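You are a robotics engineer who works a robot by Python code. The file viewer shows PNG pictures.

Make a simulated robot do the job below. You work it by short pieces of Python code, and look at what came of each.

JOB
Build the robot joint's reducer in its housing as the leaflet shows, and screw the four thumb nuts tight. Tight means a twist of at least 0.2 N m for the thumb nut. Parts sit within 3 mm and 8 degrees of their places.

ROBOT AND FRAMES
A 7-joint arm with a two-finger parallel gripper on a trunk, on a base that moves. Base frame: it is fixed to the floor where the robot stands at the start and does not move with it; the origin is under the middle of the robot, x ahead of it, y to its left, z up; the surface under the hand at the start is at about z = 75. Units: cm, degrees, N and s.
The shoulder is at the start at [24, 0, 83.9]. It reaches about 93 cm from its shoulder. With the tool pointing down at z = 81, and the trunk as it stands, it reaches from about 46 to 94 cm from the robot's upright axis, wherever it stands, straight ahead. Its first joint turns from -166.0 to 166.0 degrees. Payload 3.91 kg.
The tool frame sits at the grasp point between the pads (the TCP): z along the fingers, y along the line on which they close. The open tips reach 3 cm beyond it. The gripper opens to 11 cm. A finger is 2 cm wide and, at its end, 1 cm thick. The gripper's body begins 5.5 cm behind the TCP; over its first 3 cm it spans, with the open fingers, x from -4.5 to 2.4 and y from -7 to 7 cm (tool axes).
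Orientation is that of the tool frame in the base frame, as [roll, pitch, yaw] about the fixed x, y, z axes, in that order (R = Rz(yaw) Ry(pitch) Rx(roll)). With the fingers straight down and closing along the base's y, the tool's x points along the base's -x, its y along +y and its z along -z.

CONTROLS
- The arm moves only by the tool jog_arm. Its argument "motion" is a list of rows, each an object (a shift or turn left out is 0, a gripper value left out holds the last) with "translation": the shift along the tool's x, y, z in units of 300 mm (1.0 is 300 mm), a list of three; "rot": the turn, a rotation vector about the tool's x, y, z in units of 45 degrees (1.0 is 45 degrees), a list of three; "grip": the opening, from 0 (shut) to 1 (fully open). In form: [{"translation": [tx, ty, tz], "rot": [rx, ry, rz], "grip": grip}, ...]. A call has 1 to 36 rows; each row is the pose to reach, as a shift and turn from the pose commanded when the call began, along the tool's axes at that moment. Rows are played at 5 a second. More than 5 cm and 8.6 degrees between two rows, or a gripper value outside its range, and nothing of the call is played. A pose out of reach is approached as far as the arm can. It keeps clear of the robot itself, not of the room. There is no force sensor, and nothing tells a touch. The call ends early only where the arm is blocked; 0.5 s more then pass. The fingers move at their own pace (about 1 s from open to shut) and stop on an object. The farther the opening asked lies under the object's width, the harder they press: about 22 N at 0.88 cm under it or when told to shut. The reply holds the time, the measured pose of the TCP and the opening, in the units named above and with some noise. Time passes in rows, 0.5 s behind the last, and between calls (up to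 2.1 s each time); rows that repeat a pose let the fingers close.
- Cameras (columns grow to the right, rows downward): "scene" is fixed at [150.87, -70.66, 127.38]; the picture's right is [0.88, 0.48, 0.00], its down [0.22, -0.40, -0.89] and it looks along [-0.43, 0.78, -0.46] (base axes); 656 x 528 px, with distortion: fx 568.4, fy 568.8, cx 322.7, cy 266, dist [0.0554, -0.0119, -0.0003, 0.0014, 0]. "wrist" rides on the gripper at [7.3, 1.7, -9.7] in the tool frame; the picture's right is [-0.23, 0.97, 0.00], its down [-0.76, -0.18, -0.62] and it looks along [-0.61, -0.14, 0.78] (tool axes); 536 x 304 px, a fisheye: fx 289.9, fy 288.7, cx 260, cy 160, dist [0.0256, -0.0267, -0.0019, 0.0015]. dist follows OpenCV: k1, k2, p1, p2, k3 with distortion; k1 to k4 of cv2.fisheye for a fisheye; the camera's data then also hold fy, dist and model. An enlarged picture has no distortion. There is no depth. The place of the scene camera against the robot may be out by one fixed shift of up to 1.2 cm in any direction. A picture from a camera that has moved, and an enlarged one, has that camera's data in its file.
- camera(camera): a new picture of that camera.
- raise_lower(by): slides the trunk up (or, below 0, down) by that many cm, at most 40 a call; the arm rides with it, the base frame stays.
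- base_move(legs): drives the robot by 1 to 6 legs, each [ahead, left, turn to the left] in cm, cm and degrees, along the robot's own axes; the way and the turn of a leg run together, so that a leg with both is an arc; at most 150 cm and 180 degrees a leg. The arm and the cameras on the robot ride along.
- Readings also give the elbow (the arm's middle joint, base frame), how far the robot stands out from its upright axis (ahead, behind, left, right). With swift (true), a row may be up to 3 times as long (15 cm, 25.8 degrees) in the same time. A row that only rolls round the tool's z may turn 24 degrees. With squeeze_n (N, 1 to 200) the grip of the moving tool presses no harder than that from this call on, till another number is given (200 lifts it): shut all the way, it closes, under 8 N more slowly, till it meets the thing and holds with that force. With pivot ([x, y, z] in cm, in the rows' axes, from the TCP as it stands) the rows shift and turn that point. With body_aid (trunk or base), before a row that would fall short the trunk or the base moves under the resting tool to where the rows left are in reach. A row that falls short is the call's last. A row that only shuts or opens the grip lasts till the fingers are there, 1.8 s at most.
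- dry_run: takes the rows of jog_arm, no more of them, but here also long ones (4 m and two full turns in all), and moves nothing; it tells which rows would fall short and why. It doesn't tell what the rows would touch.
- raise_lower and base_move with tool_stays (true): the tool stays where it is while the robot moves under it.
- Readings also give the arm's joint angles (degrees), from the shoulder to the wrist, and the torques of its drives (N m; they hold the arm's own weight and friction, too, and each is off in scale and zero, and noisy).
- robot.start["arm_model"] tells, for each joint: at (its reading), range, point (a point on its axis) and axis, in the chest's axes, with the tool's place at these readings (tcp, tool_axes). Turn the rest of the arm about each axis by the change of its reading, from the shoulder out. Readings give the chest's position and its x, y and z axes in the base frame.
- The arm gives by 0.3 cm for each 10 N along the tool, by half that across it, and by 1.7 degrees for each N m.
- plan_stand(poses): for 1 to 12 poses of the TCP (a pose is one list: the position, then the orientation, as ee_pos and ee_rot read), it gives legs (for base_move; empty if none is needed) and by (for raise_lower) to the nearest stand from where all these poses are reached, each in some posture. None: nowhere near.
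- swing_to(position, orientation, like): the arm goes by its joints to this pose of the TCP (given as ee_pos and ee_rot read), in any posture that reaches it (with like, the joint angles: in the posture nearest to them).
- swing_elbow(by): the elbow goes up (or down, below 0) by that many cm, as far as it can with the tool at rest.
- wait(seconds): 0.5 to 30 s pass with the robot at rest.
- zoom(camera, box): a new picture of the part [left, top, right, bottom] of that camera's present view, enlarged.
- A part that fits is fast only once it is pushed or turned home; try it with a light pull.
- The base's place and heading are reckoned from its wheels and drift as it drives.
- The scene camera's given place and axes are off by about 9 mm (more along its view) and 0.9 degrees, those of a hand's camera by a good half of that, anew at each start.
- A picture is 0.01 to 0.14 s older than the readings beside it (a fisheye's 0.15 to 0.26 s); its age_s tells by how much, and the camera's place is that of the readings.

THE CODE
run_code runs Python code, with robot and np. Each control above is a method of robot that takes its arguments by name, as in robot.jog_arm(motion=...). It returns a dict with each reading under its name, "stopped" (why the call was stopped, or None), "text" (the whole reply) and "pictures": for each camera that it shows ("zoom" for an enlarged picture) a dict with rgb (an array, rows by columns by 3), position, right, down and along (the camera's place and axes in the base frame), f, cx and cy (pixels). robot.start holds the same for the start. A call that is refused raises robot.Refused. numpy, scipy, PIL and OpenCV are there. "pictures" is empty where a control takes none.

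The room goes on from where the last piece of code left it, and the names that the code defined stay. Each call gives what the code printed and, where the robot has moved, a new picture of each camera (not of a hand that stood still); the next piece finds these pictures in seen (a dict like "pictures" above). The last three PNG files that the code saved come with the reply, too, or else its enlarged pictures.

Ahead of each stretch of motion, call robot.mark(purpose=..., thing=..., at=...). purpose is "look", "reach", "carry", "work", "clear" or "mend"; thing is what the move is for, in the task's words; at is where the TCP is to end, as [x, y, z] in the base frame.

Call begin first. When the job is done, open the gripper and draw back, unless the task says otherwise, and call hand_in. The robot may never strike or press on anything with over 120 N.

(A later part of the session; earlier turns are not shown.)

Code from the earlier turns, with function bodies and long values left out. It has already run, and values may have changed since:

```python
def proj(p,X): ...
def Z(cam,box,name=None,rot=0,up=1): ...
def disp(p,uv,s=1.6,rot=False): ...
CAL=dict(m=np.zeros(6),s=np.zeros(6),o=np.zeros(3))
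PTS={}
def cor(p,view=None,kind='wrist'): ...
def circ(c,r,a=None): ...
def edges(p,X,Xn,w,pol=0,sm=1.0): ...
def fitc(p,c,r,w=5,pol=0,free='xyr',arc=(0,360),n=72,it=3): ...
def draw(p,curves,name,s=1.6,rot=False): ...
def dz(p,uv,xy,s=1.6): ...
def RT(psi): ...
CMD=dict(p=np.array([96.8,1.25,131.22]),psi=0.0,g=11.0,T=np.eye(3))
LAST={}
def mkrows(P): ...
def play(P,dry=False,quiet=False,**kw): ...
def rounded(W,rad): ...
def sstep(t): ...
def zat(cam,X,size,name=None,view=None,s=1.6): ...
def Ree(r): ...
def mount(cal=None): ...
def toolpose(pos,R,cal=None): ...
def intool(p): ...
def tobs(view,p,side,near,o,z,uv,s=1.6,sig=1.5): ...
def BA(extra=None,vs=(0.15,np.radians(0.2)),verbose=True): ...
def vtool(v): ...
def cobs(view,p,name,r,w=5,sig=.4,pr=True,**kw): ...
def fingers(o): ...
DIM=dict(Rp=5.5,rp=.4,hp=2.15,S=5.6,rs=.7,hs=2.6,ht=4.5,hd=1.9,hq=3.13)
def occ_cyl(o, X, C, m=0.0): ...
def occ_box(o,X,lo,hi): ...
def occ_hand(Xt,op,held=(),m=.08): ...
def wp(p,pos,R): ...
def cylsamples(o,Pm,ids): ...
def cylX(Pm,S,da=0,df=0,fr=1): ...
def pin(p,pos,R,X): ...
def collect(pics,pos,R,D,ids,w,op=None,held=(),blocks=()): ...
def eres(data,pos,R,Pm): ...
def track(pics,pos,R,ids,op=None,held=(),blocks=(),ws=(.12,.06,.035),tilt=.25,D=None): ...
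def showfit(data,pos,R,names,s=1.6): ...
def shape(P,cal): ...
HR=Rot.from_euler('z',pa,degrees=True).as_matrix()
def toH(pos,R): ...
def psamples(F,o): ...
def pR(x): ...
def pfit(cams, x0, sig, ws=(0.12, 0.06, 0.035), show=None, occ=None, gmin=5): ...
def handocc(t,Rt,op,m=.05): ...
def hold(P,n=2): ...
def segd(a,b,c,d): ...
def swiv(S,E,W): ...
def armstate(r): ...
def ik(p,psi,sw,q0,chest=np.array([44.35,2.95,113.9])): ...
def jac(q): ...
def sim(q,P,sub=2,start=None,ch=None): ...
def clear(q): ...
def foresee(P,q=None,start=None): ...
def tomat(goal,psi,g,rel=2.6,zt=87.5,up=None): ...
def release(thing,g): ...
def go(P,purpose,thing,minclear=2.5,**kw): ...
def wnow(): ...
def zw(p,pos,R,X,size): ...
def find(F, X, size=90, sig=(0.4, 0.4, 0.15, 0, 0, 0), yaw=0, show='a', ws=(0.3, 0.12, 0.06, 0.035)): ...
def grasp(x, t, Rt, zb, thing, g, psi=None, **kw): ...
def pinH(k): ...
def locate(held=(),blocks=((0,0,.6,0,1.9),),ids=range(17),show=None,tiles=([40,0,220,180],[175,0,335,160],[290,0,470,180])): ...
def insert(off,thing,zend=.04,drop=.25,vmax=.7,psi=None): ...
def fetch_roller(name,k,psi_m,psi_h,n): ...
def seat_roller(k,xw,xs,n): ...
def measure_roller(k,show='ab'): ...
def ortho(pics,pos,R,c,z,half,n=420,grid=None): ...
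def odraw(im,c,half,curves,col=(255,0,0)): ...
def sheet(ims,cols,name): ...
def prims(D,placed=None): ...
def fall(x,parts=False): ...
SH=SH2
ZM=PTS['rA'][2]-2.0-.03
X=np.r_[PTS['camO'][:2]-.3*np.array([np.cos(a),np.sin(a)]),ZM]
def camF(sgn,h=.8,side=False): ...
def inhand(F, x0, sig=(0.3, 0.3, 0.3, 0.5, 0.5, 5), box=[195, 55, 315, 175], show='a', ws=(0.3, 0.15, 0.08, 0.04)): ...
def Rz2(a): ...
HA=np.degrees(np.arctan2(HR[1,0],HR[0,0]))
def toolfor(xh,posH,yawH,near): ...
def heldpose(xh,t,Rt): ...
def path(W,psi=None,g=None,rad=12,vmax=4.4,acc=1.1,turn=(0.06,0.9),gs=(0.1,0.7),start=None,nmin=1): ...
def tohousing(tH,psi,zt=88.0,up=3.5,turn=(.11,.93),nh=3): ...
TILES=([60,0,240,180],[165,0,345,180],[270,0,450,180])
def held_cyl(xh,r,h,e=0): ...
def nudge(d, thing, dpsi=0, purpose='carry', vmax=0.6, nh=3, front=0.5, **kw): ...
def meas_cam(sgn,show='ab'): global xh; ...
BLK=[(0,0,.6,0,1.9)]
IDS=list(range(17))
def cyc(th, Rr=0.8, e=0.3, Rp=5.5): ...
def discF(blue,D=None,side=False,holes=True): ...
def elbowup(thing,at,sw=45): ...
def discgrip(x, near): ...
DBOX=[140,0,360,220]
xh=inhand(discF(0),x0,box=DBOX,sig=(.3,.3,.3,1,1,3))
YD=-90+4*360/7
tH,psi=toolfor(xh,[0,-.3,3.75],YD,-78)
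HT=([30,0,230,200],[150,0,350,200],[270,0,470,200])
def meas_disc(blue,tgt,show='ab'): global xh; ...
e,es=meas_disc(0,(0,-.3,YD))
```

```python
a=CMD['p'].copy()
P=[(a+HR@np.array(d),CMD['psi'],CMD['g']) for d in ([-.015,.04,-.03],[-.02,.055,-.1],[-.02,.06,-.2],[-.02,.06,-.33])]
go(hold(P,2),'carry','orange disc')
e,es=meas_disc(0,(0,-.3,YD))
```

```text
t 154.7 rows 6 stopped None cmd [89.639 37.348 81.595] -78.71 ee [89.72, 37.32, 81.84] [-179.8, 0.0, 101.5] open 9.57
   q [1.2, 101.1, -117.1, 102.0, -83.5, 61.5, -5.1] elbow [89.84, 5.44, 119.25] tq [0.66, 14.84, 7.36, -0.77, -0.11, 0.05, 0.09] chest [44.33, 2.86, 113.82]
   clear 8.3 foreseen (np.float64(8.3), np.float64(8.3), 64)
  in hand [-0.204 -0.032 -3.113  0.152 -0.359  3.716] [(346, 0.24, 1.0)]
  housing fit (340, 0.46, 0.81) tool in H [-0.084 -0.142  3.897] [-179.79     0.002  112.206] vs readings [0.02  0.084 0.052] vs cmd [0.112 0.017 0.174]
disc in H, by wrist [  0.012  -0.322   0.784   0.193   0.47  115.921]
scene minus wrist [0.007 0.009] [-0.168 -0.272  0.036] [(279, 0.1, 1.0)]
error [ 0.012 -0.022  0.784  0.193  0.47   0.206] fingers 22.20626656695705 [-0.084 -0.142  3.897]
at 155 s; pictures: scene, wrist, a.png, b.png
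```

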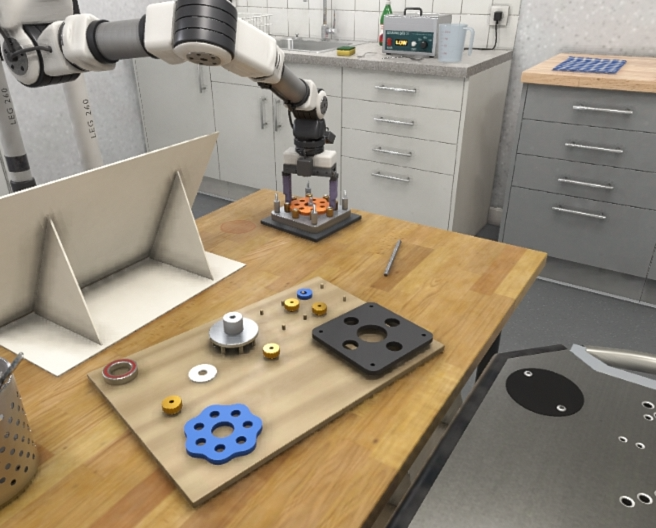

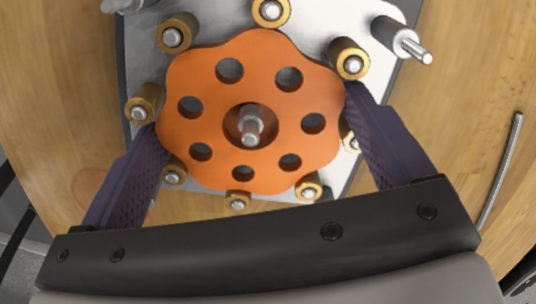

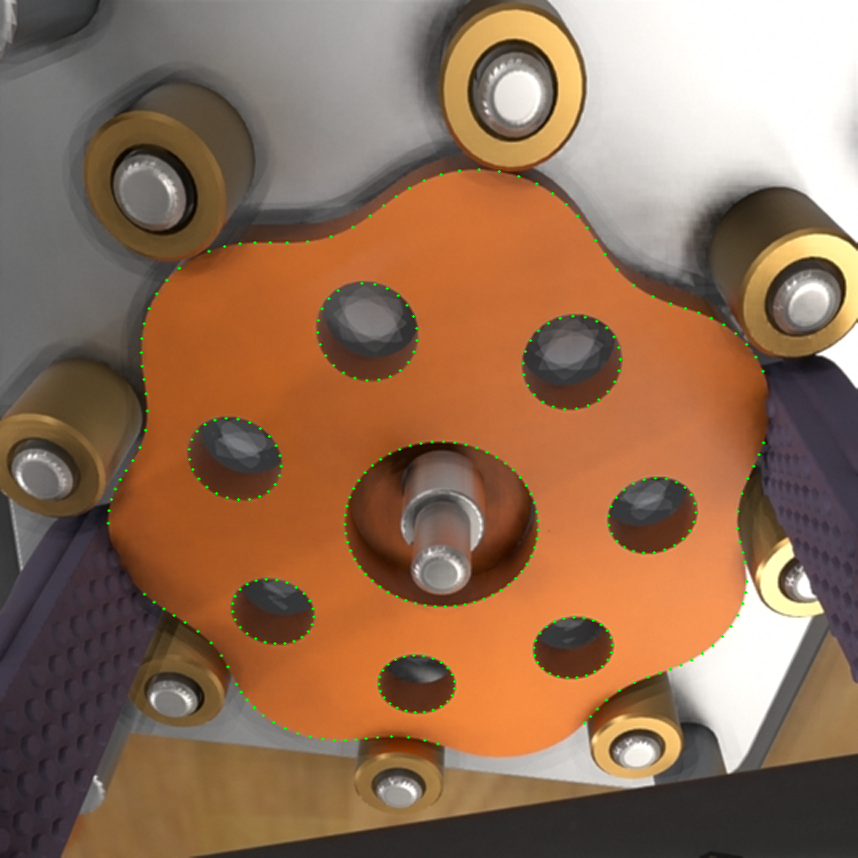

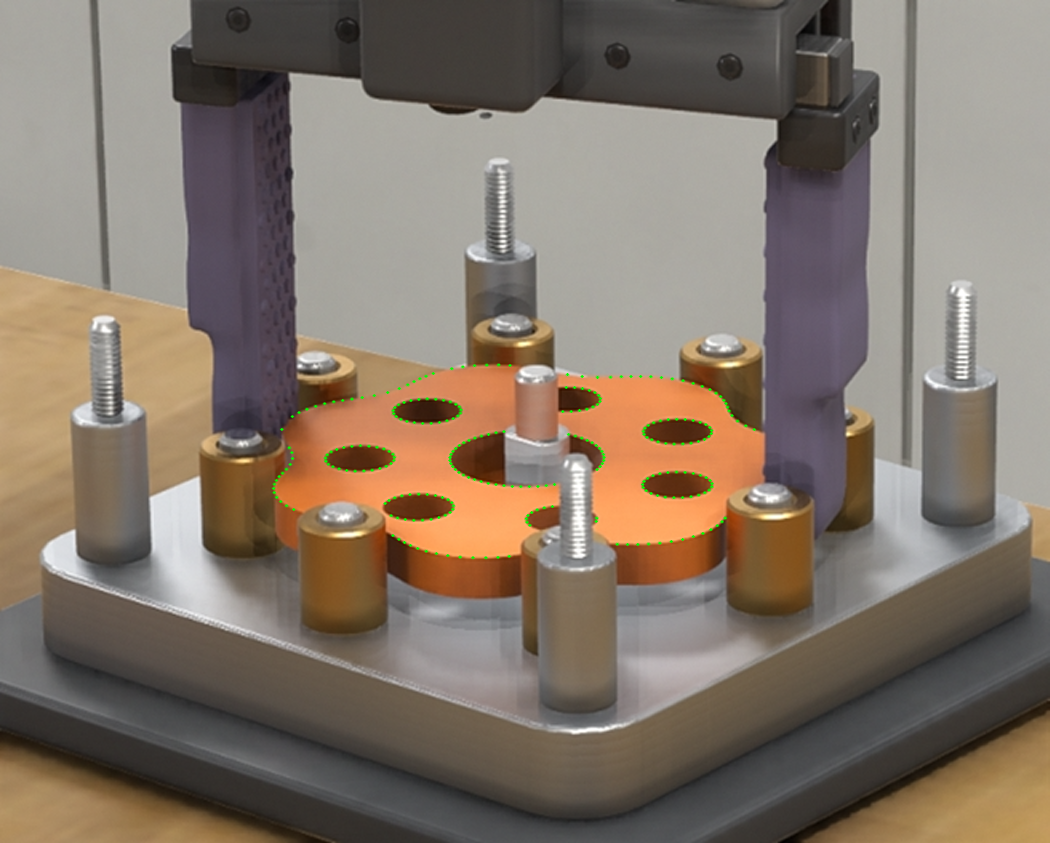

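```python
a=CMD['p'].copy()
P=[(a+HR@np.array(d),CMD['psi'],CMD['g']) for d in ([0,.04,.02],[0,.08,.02],[0,.11,0],[0,.11,-.04])]
go(hold(P,2),'carry','orange disc')
e,es=meas_disc(0,(0,-.3,YD))
```

```text
t 156.0 rows 6 stopped None cmd [89.659 37.457 81.555] -78.71 ee [89.73, 37.31, 81.6] [-179.8, 0.0, 101.5] open 9.57
   q [0.9, 100.9, -117.3, 101.9, -83.8, 61.4, -4.9] elbow [89.78, 5.64, 118.86] tq [0.54, 16.69, 8.16, -0.7, 0.05, -0.09, 0.03] chest [44.35, 2.87, 113.82]
   clear 8.2 foreseen (np.float64(8.3), np.float64(8.3), 64)
  in hand [-0.206 -0.032 -3.115  0.153 -0.317  3.729] [(343, 0.25, 1.0)]
  housing fit (355, 0.46, 0.81) tool in H [-0.153 -0.08   3.671] [-179.825    0.061  112.191] vs readings [0.086 0.096 0.029] vs cmd [ 0.034 -0.018 -0.012]
disc in H, by wrist [ -0.053  -0.265   0.557   0.112   0.4   115.919]
scene minus wrist [0.018 0.01 ] [-0.158 -0.282  0.069] [(268, 0.1, 1.0)]
error [-0.053  0.035  0.557  0.112  0.4    0.204] fingers 22.190664340647665 [-0.153 -0.08   3.671]
at 156 s; pictures: scene, wrist, a.png, b.png
```

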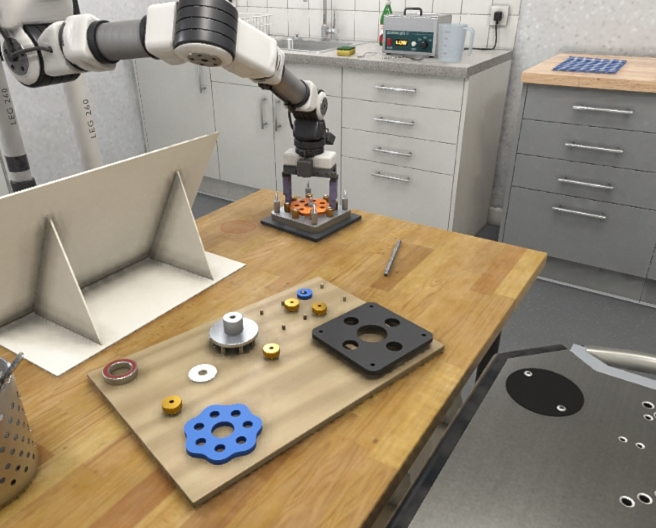

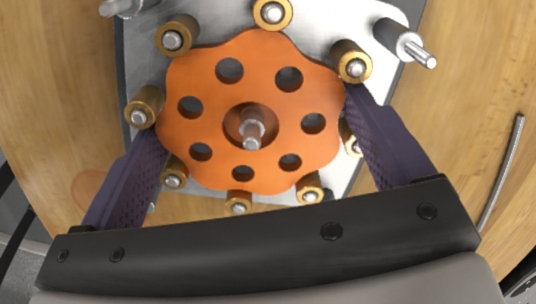

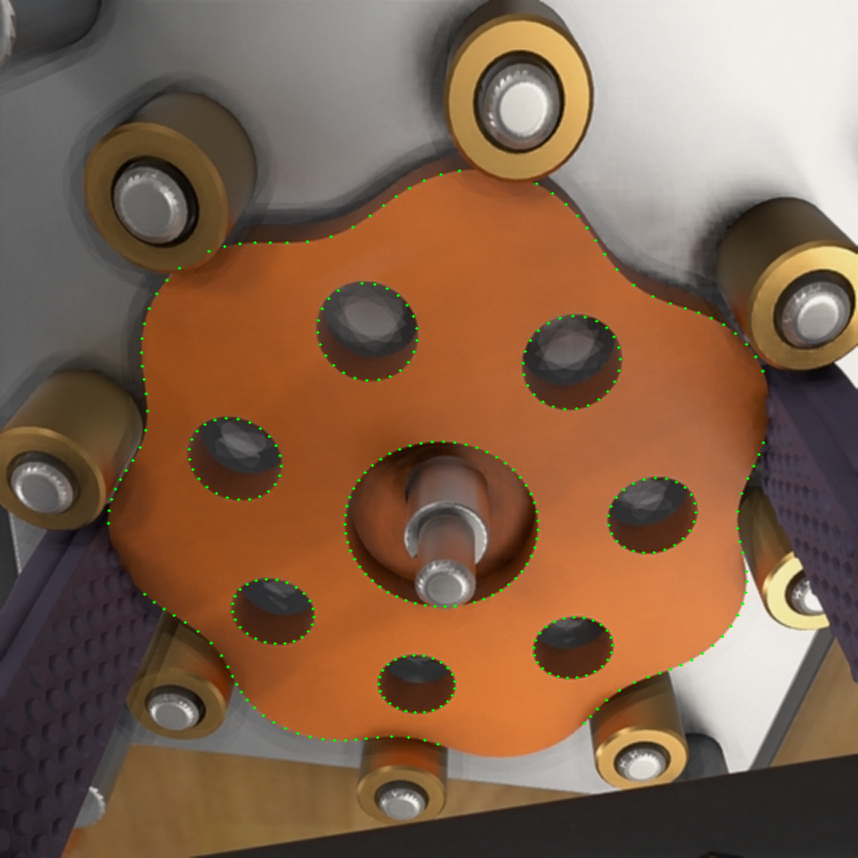

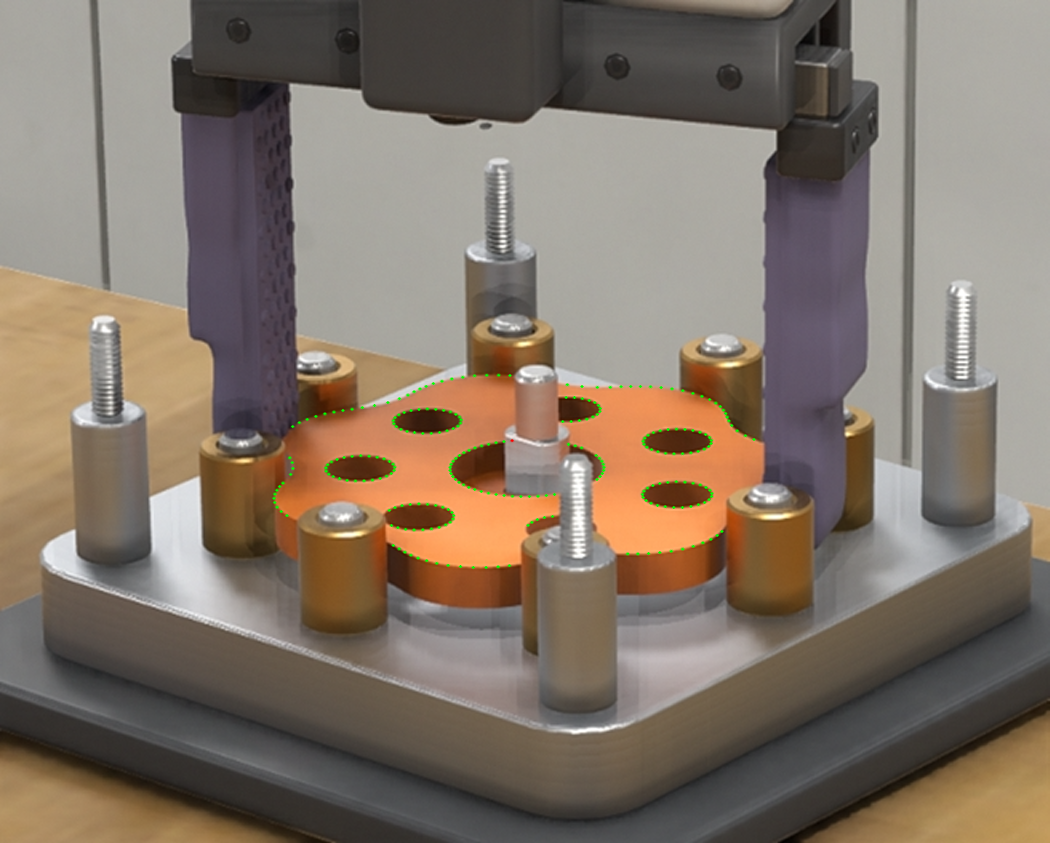

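```python
nudge([.03,-.02,-e[2]-.03],'orange disc',nh=1)
e,es=meas_disc(0,(0,-.3,YD),show='-c')
assert abs(e[2])<.15
release('orange disc',10.6)
goal=np.r_[PTS['wash'][:2],ZM+3+2.0]-[.03,0,0]
P=hold(tomat(goal,-100,5.4,rel=None),1);print(foresee(P+path([goal-[0,0,2.1]],start=P[-1])))
go(P,'reach','washer')
def washF(h=.25,side=False): return [('c',1.98,h,'all',0),('c',.64,h,'all',0),('c',2,0,'near',0)]
x,t,Rt,st=find(washF()[:2],np.r_[PTS['wash'][:2],ZM+.05],size=110,sig=(.4,.4,.3,0,0,0))
K3=zat('scene',PTS['wash']+[0,0,1],90,'b')
```

```text
t 156.9 rows 3 stopped None cmd [89.685 37.431 80.968] -78.71 ee [89.73, 37.5, 81.07] [-179.8, 0.1, 101.5] open 9.57
   q [0.7, 100.4, -117.7, 101.4, -84.2, 61.1, -4.9] elbow [89.74, 5.82, 118.67] tq [1.08, 16.75, 8.21, -0.71, -0.09, -0.45, 0.03] chest [44.35, 2.85, 113.82]
   clear 8.0 foreseen (np.float64(7.9), np.float64(7.9), 64)
  in hand [-0.201 -0.032 -3.109  0.162 -0.314  3.694] [(330, 0.36, 0.99)]
  housing fit (366, 0.5, 0.8) tool in H [-0.092 -0.04   3.142] [-179.787    0.169  112.164] vs readings [ 0.05   0.098 -0.065] vs cmd [0.076 0.036 0.045]
disc in H, by wrist [  0.007  -0.227   0.033  -0.008   0.402 115.856]
scene minus wrist [0.006 0.009] [-0.123 -0.309  0.097] [(235, 0.1, 0.99)]
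error [ 0.007  0.073  0.033 -0.008  0.402  0.142] fingers 22.163032509449888 [-0.092 -0.04   3.142]
(np.float64(5.2), np.float64(5.2), 60, array([  62.,   99., -122.,   86.,  -77.,   59.,  -62.]))
t 162.6 rows 24 stopped None cmd [104.6   -20.792  81.069] -100.0 ee [104.44, -20.86, 80.95] [179.9, -0.3, 79.8] open 5.4
   q [63.0, 100.0, -120.3, 87.3, -76.7, 60.5, -61.8] elbow [73.18, -27.51, 118.51] tq [0.85, 18.95, 7.82, -1.34, 0.02, -0.04, 0.09] chest [44.36, 2.84, 113.87]
   clear 6.1 foreseen (np.float64(6.5), np.float64(6.5), 60)
  found [104.761 -20.651  76.446   0.      0.      0.   ] [(97, 0.3, 0.99)] vs map [0.131 0.14  0.327] tool [104.471 -20.734  81.084] tool-cmd [-0.129  0.058  0.015]
at 163 s; pictures: scene, wrist, c.png, a.png, b.png
```

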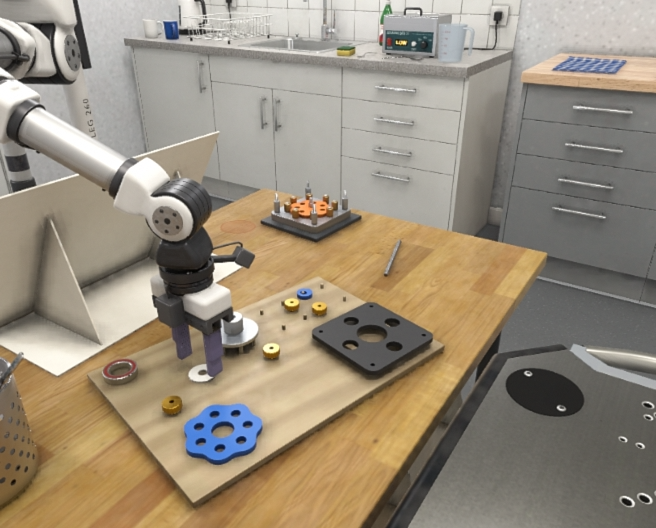

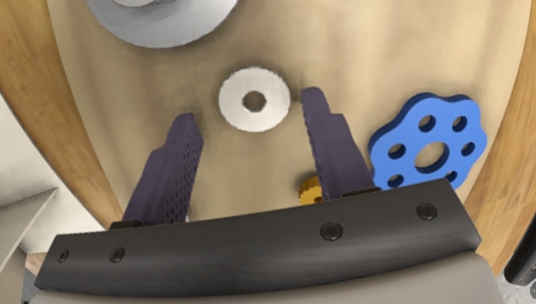

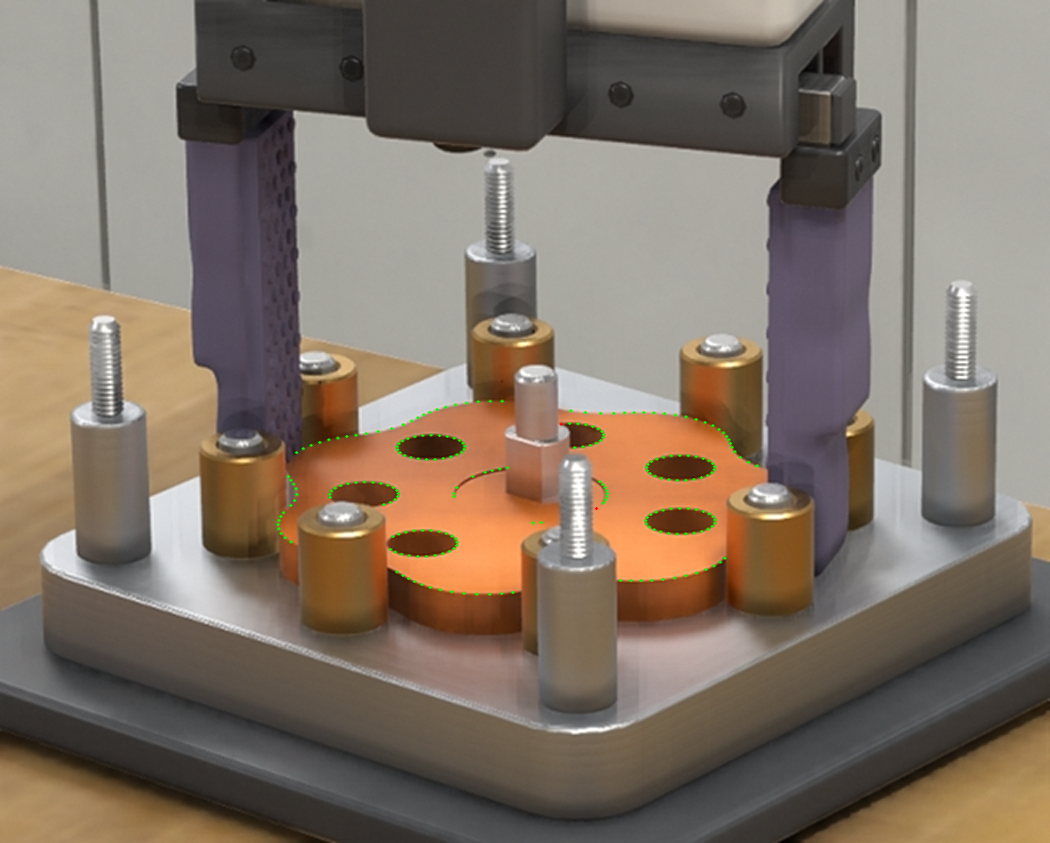

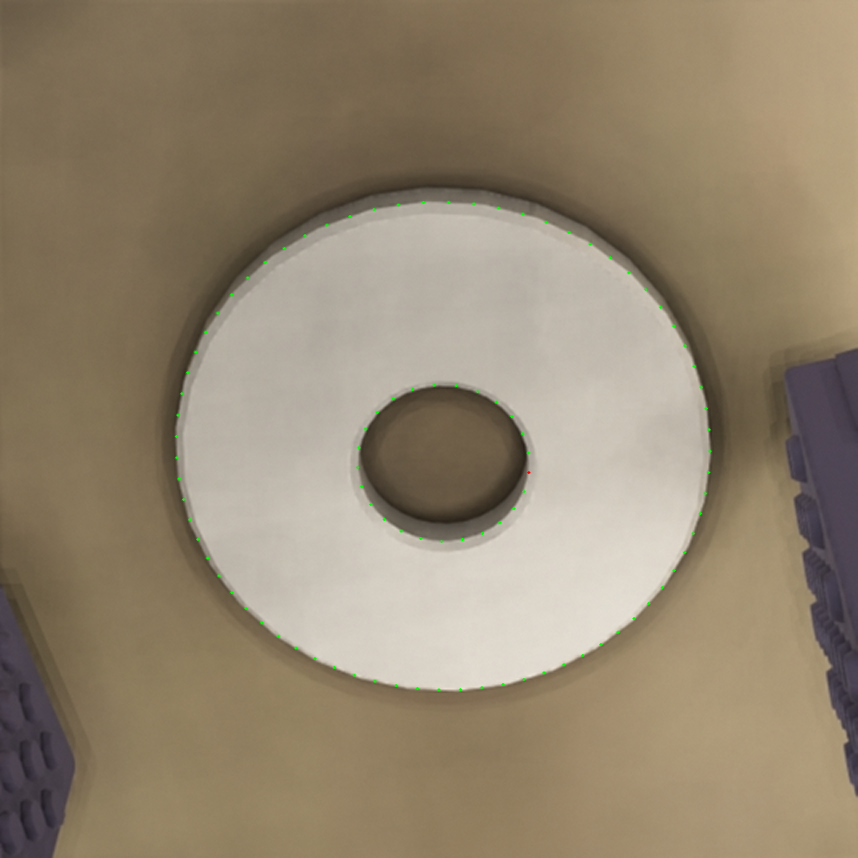

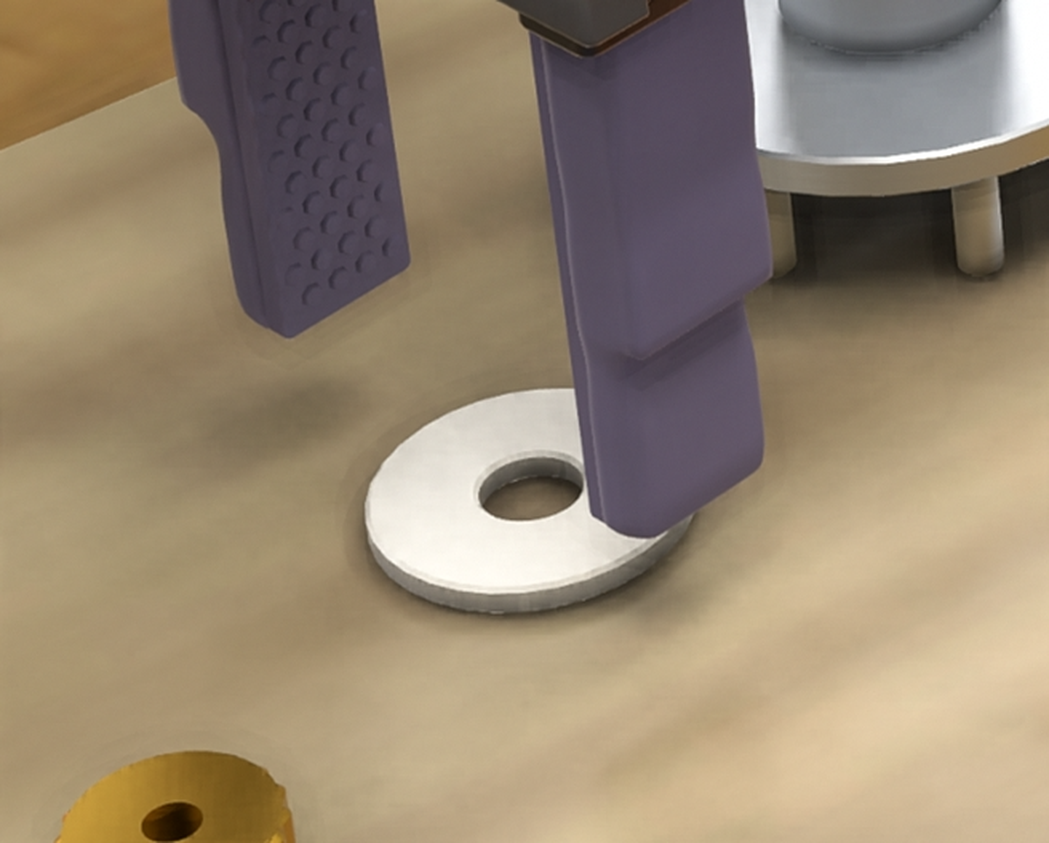

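```python
p,pos,R=wnow();z=zw(p,pos,R,x[:3],110);q=wp(z,pos,R)
o=fitc(q,x[:3]+[0,0,.2],2.0,free='xyz',w=3,pol=-1)[0];print('rim',o,'hole',fitc(q,o[:3],.64,w=3,pol=1,arc=(200,340),free='r'),'foot',fitc(q,o[:3]-[0,0,.3],2.0,free='z',w=6,arc=(30,130)),'top',fitc(q,o[:3]+[0,0,.05],1.95,free='zr',w=3,pol=-1,arc=(0,360)))
k=cor(K3,'S');c=fitc(k,PTS['wash']-[0,0,.05],2.0,free='xy',arc=[(-130,10),(110,200)],w=4,pol=-1)[0];print(c,fitc(k,c[:3]-[0,0,.3],2.0,free='z',arc=(-110,0),w=4))
F=np.array([[CAL['f'][0]*a,-(5.4/2+CAL['f'][1]),3] for a in (1,-1)])@Rt.T+t
print('finger seen',disp(K3,(410,266)),disp(K3,(290,339)),'predicted via washer',proj(k,F-o[:3]+c[:3]),k['f']/82)
```

```text
rim [104.731 -20.715  76.557   2.   ] hole (array([104.731, -20.715,  76.557,   0.638]), 0.1037498545629533, 1.0) foot (array([104.731, -20.715,  76.297,   2.   ]), 0.23495000009217917, 0.875) top (array([104.731, -20.715,  76.649,   1.947]), 0.3913903158377532, 0.6666666666666666)
[104.603 -20.748  76.432   2.   ] (array([104.603, -20.748,  76.155,   2.   ]), 0.192724835712948, 0.9444444444444444)
finger seen (np.float64(256.0625), np.float64(166.0625)) (np.float64(181.0625), np.float64(211.6875)) predicted via washer [[258.169 162.582]
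 [180.515 209.657]] 50.78292682926829
at 163 s; pictures: 402_zoom.png
```

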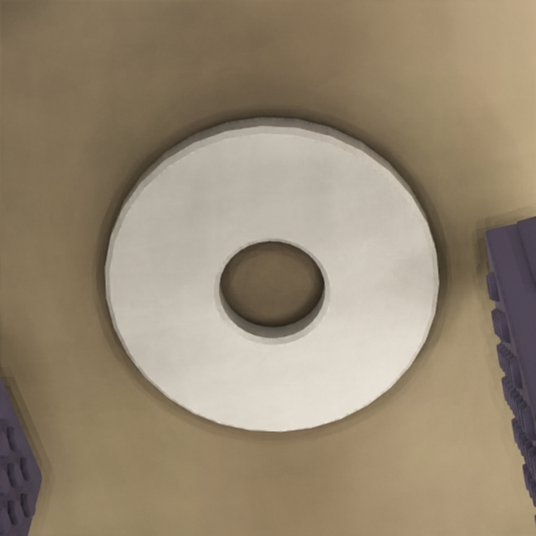

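```python
def washF(side=False): return [('c',2.0,.34,'all',0),('c',.64,.34,'all',0),('c',2,.06,'near',0)]
grasp(np.r_[o[:2],o[2]-.34,0,0,0],t,Rt,3.07,'washer',3.0)
WB=[185,45,325,185]
xh=inhand(washF(),[0,0,-3.07,0,0,0],box=WB,sig=(.3,.3,.3,1,1,0))
K3=zat('scene',PTS['wash']+[0,0,1],90,'b')
```

```text
t 164.3 rows 5 stopped None cmd [104.856 -20.778  79.272] -100.0 ee [104.9, -20.8, 79.27] [180.0, -0.3, 79.8] open 3.86
   q [61.9, 98.1, -121.3, 85.4, -77.6, 59.7, -62.0] elbow [73.73, -27.58, 117.32] tq [0.88, 18.43, 7.44, -0.98, 0.09, -0.08, 0.04] chest [44.36, 2.83, 113.87]
   clear 5.1 foreseen (np.float64(5.1), np.float64(5.1), 61)
  in hand [-0.04   0.026 -3.17   0.159  0.413  0.   ] [(110, 0.16, 0.98)]
at 164 s; pictures: scene, wrist, a.png, b.png
```

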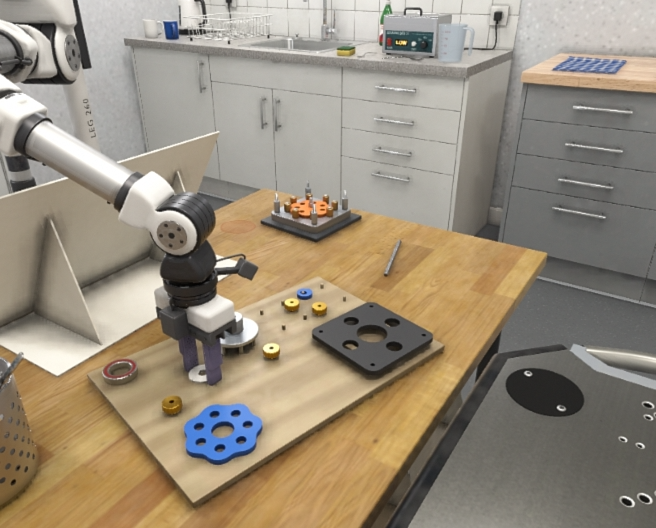

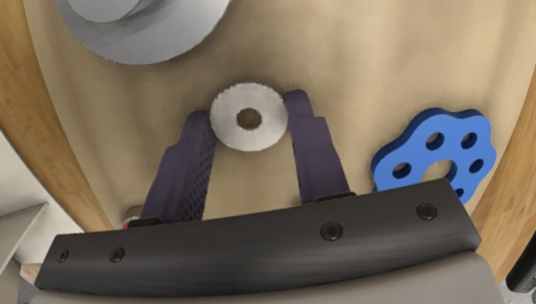

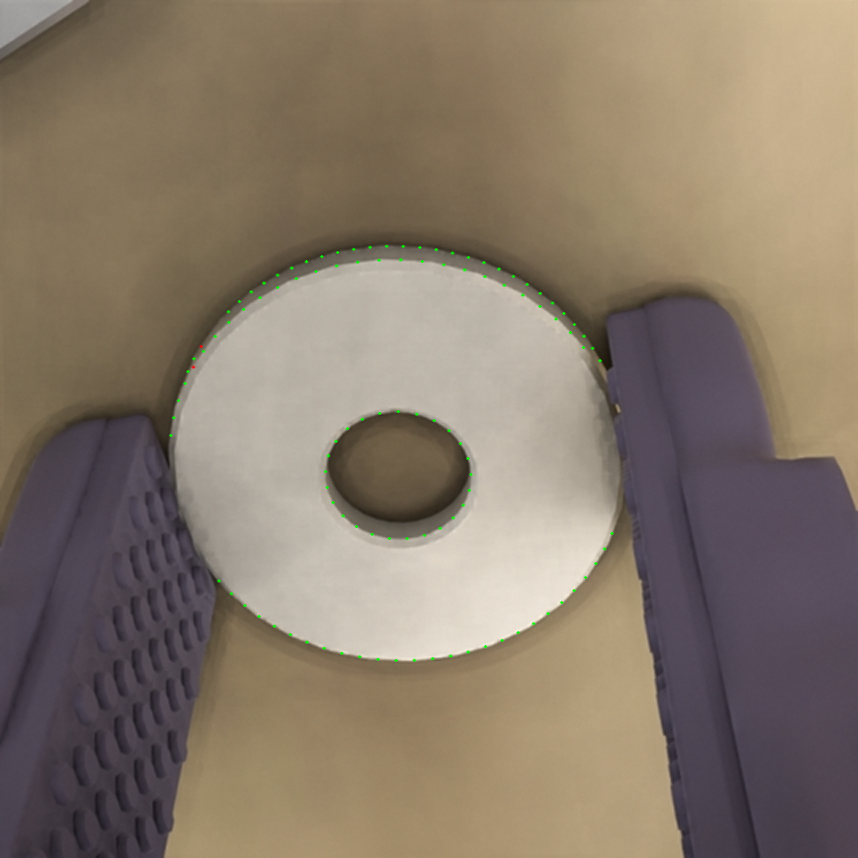

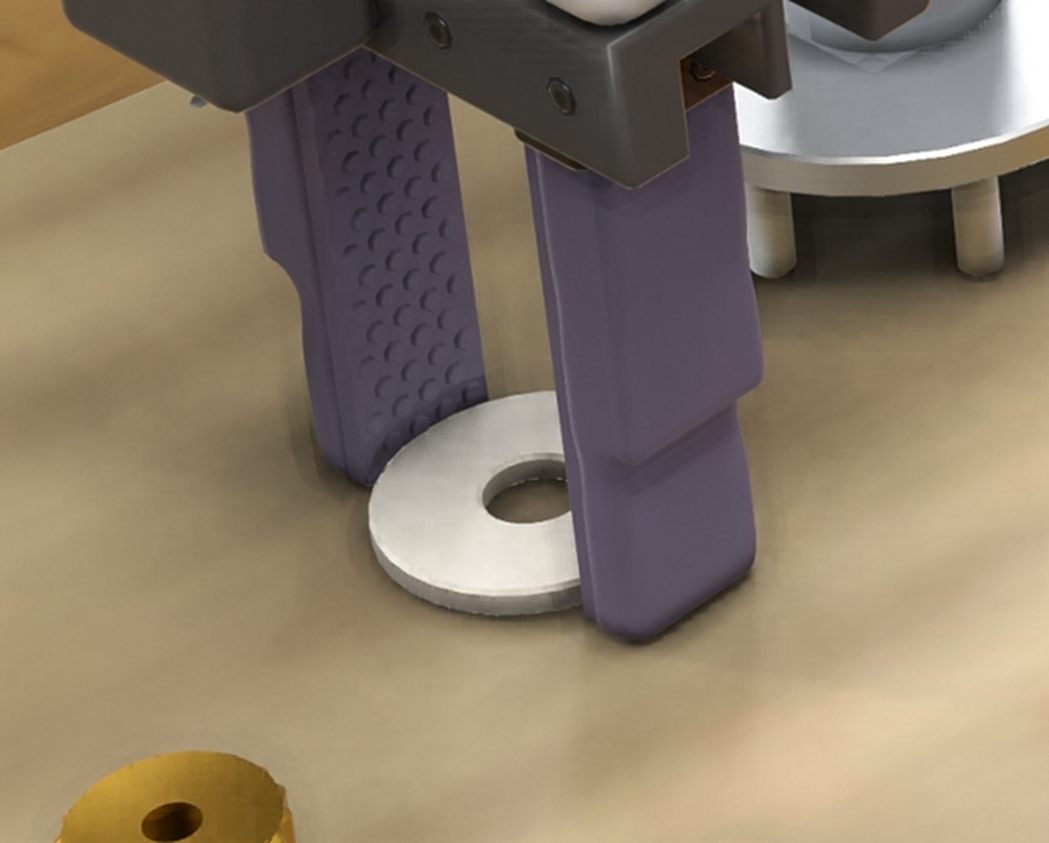

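```python
OFFH=np.array([.09,.07,0.])
tH=np.array([0,0,3.65])-Rz2(-100+180-HA)@xh[:3]
go(tohousing(tH,-100),'carry','washer')
BLK=[(0,0,.6,0,2.0),(0,-.3,4.85,0,.8)]
def meas_round(F,Fs,r,h,box,show='ab',sbox=[275,170,345,226],tiles=None):
    global xh
    xh=inhand(F,xh,box=box,sig=(.3,.3,.3,3,3,0),show=show[0],ws=(.2,.1,.06,.04))
    p,pos,R,t,Rt,st=locate([held_cyl(xh,r,h)],tiles=tiles or TILES,blocks=BLK,ids=IDS);xp=heldpose(xh,t,Rt);xp[5]=0;print('part in H, by wrist',xp)
    zs=Z('scene',sbox);hoc=handocc(t,Rt,LAST['opening'],.03);Pm=prims(DIM)
    def oc(o,X):
        m=hoc(o,X)
        for C in Pm: m|=occ_cyl(o,X,C,.06)&(C[4]>X[:,2]-.2)
        return m
    xs,s2=pfit([(zs,*SH,Fs,1)],xp,[.05,.05,.05,0,0,0],occ=oc,show=show[1],ws=(.12,.08,.05));print('scene minus wrist',SH[1][:2]@(xs[:3]-xp[:3]),s2)
    return xp,xs
WS=[('c',2.0,.06,'near',0),('c',1.94,.4,'far',0)]
xp,xs=meas_round(washF(),WS,2,.4,WB)
```

```text
t 169.2 rows 24 stopped None cmd [89.801 37.454 84.691] -100.0 ee [89.96, 37.45, 84.58] [179.9, -0.2, 79.9] open 3.86
   q [2.6, 102.4, -113.8, 103.2, -82.5, 64.3, 16.5] elbow [89.84, 4.56, 120.42] tq [0.83, 16.19, 8.0, -1.44, -0.07, -0.16, 0.09] chest [44.28, 3.01, 113.75]
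   clear 9.5 foreseen (np.float64(5.4), np.float64(10.2), 62)
  in hand [-0.022  0.023 -3.138  0.22   0.256  0.   ] [(110, 0.16, 0.95)]
  housing fit (407, 0.5, 0.78) tool in H [-0.012 -0.012  6.77 ] [179.953   0.117  90.554] vs readings [0.063 0.049 0.009] vs cmd [ 0.043  0.026 -0.049]
part in H, by wrist [-0.033 -0.041  3.632 -0.375  0.169  0.   ]
scene minus wrist [0.027 0.066] [(47, 0.28, 0.91)]
at 169 s; pictures: scene, wrist, a.png, b.png
```

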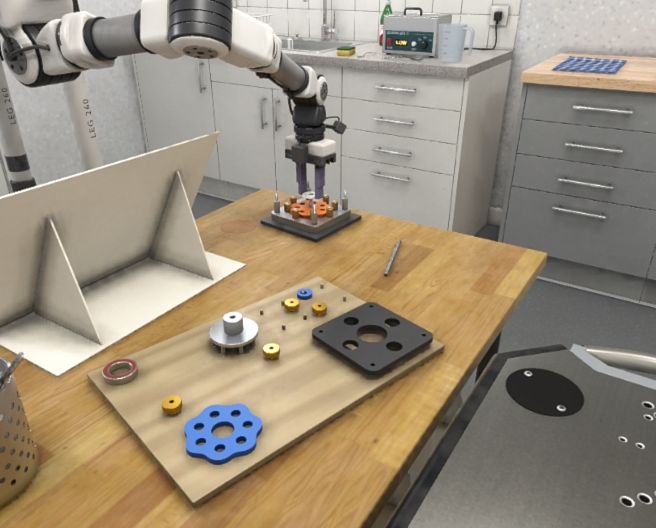

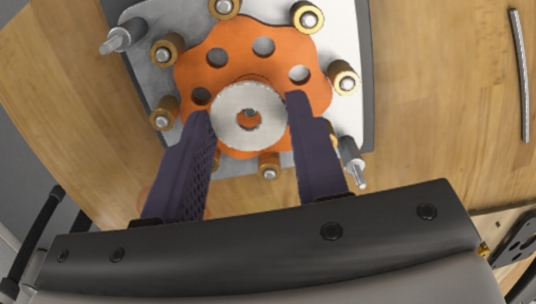

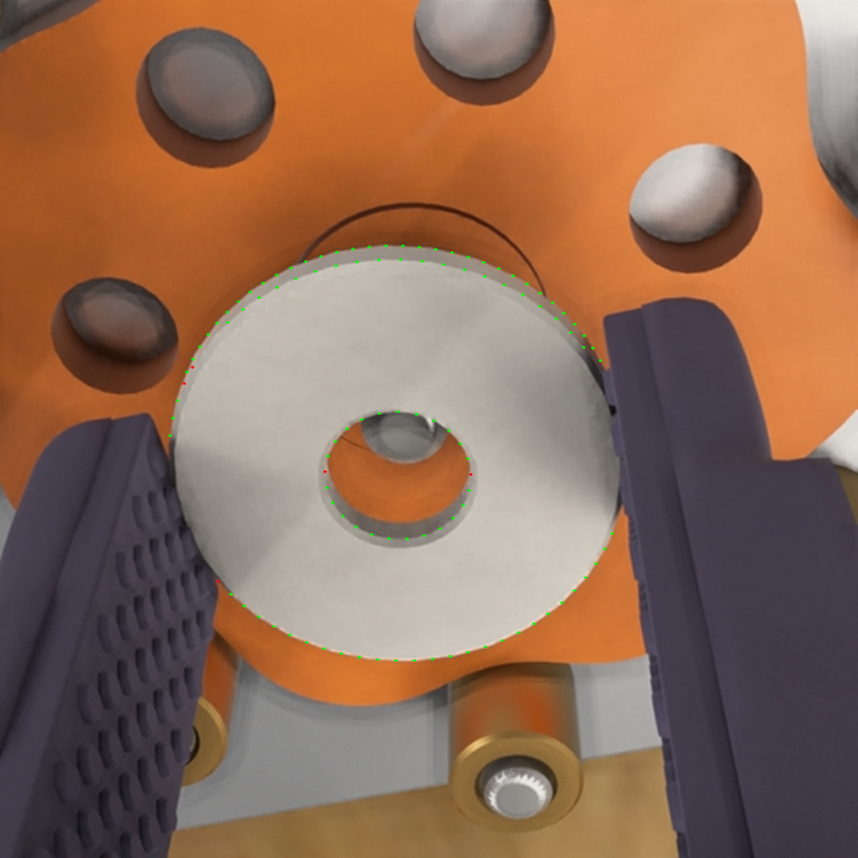

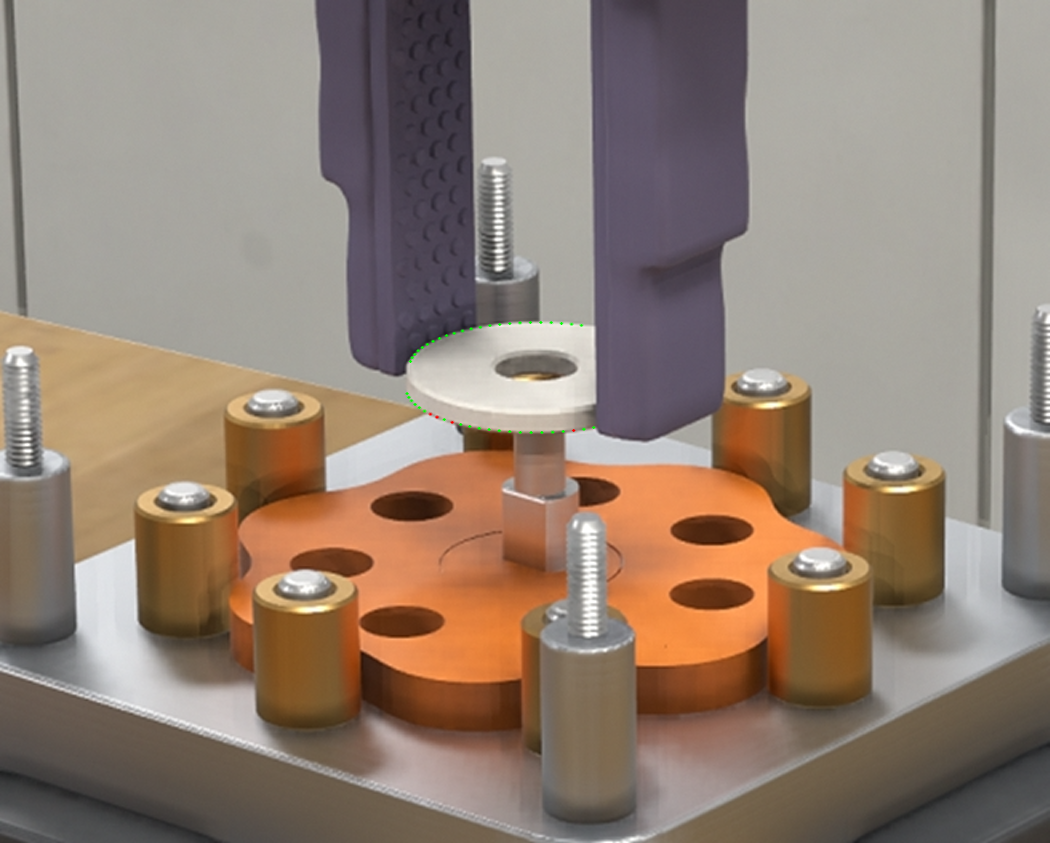

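```python
nudge([.02,.035,2.2-3.59],'washer')
xp,xs=meas_round(washF(),WS,2,.4,WB)
```

```text
t 170.7 rows 7 stopped None cmd [89.827 37.484 83.301] -100.0 ee [90.0, 37.54, 83.36] [179.9, -0.2, 79.9] open 3.86
   q [2.1, 101.3, -114.9, 102.6, -83.6, 63.5, 16.6] elbow [90.02, 4.42, 119.37] tq [1.0, 16.32, 8.57, -0.5, 0.02, -0.1, -0.03] chest [44.28, 3.01, 113.75]
   clear 8.8 foreseen (np.float64(8.7), np.float64(8.7), 65)
  in hand [-0.021  0.023 -3.137  0.225  0.248  0.   ] [(102, 0.18, 0.88)]
  housing fit (391, 0.57, 0.75) tool in H [ 0.038 -0.012  5.392] [-179.968    0.165   90.492] vs readings [ 0.137 -0.004 -0.149] vs cmd [ 0.067 -0.014 -0.038]
part in H, by wrist [ 0.014 -0.042  2.255 -0.415  0.254  0.   ]
scene minus wrist [ 0.036 -0.032] [(39, 0.28, 0.97)]
at 171 s; pictures: scene, wrist, a.png, b.png
```

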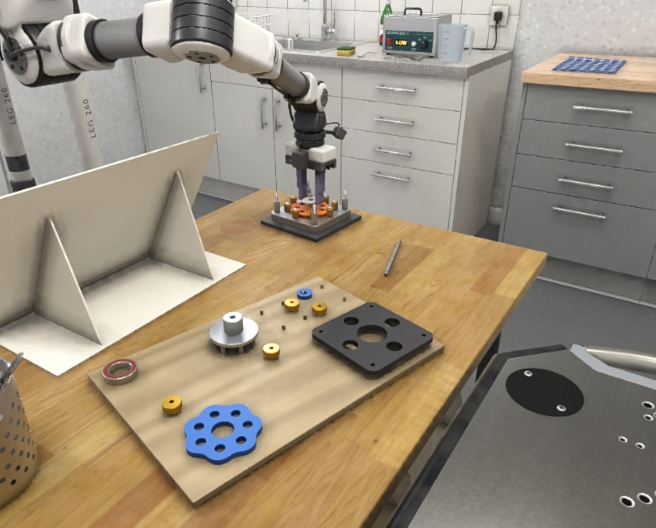

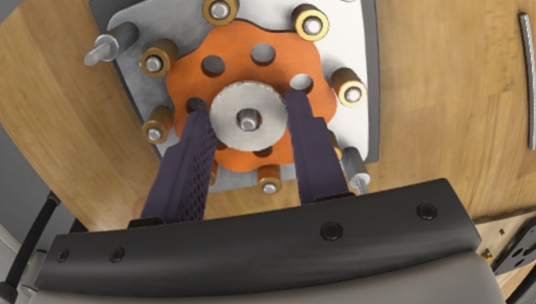

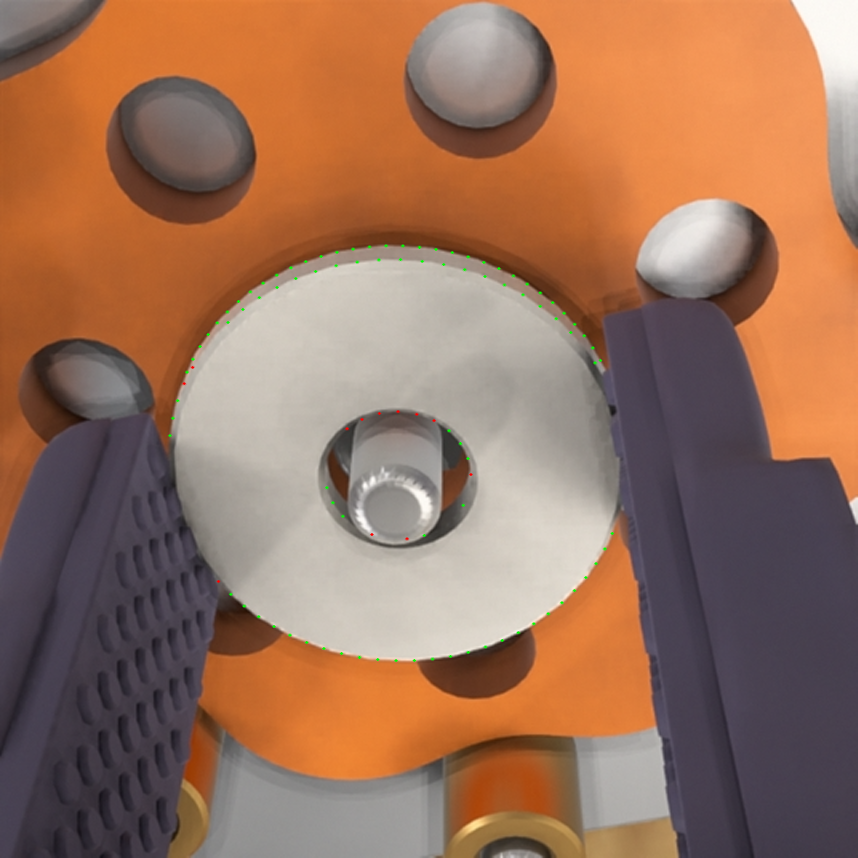

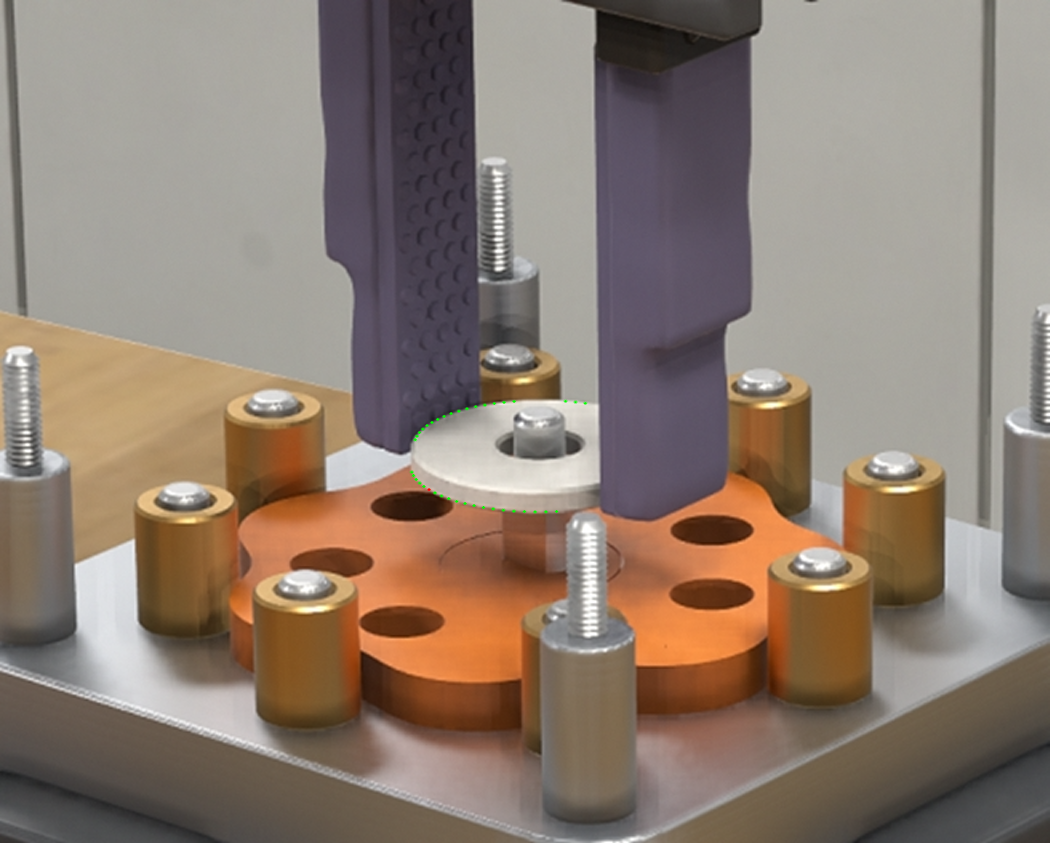

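```python
nudge([-.01,.015,.8-xp[2]-.02],'washer',vmax=.45,nh=2)
xp,xs=meas_round(washF(),WS,2,.4,WB,show='-c')
assert abs(xp[2]-.8)<.2 and abs(xh[3])+abs(xh[4])<3
release('washer',4.9)
a=np.radians(-109.6);X=np.r_[PTS['camB'][:2]+.3*np.array([np.cos(a),np.sin(a)]),ZM]
goal=np.r_[PTS['camB'][:2],ZM+3+2.2]-[.08,0,0]
go(hold(tomat(goal,-109.5,4.2,rel=None),1),'reach','blue cam')
x,t,Rt,st=find(camF(-1),X,size=110,sig=(.4,.4,.3,0,0,5),yaw=-109.6)
K1=zat('scene',PTS['camB']+[0,0,1],80,'b')
```

```text
t 172.2 rows 7 stopped None cmd [89.82  37.501 81.826] -100.0 ee [90.0, 37.54, 81.93] [179.9, -0.1, 79.9] open 3.81
   q [1.5, 100.0, -116.0, 101.6, -84.7, 62.6, 16.7] elbow [90.08, 5.3, 118.58] tq [0.56, 15.88, 7.31, -1.71, -0.35, -0.34, 0.09] chest [44.26, 2.99, 113.75]
   clear 8.1 foreseen (np.float64(8.0), np.float64(8.0), 65)
  in hand [-0.084  0.025 -3.112  0.47   3.998  0.   ] [(98, 0.25, 0.87)]
  housing fit (371, 0.55, 0.75) tool in H [0.049 0.078 3.998] [-179.833    0.156   90.472] vs readings [ 0.134  0.228 -0.125] vs cmd [0.101 0.056 0.044]
part in H, by wrist [ 0.016 -0.014  0.887 -4.155  0.602  0.   ]
scene minus wrist [ 0.048 -0.026] [(36, 0.23, 0.97)]
Traceback (most recent call last):
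  File "code65", line 4, in <module>
    assert abs(xp[2]-.8)<.2 and abs(xh[3])+abs(xh[4])<3
           ^^^^^^^^^^^^^^^^^^^^^^^^^^^^^^^^^^^^^^^^^^^^
AssertionError
at 172 s; pictures: scene, wrist, c.png
```

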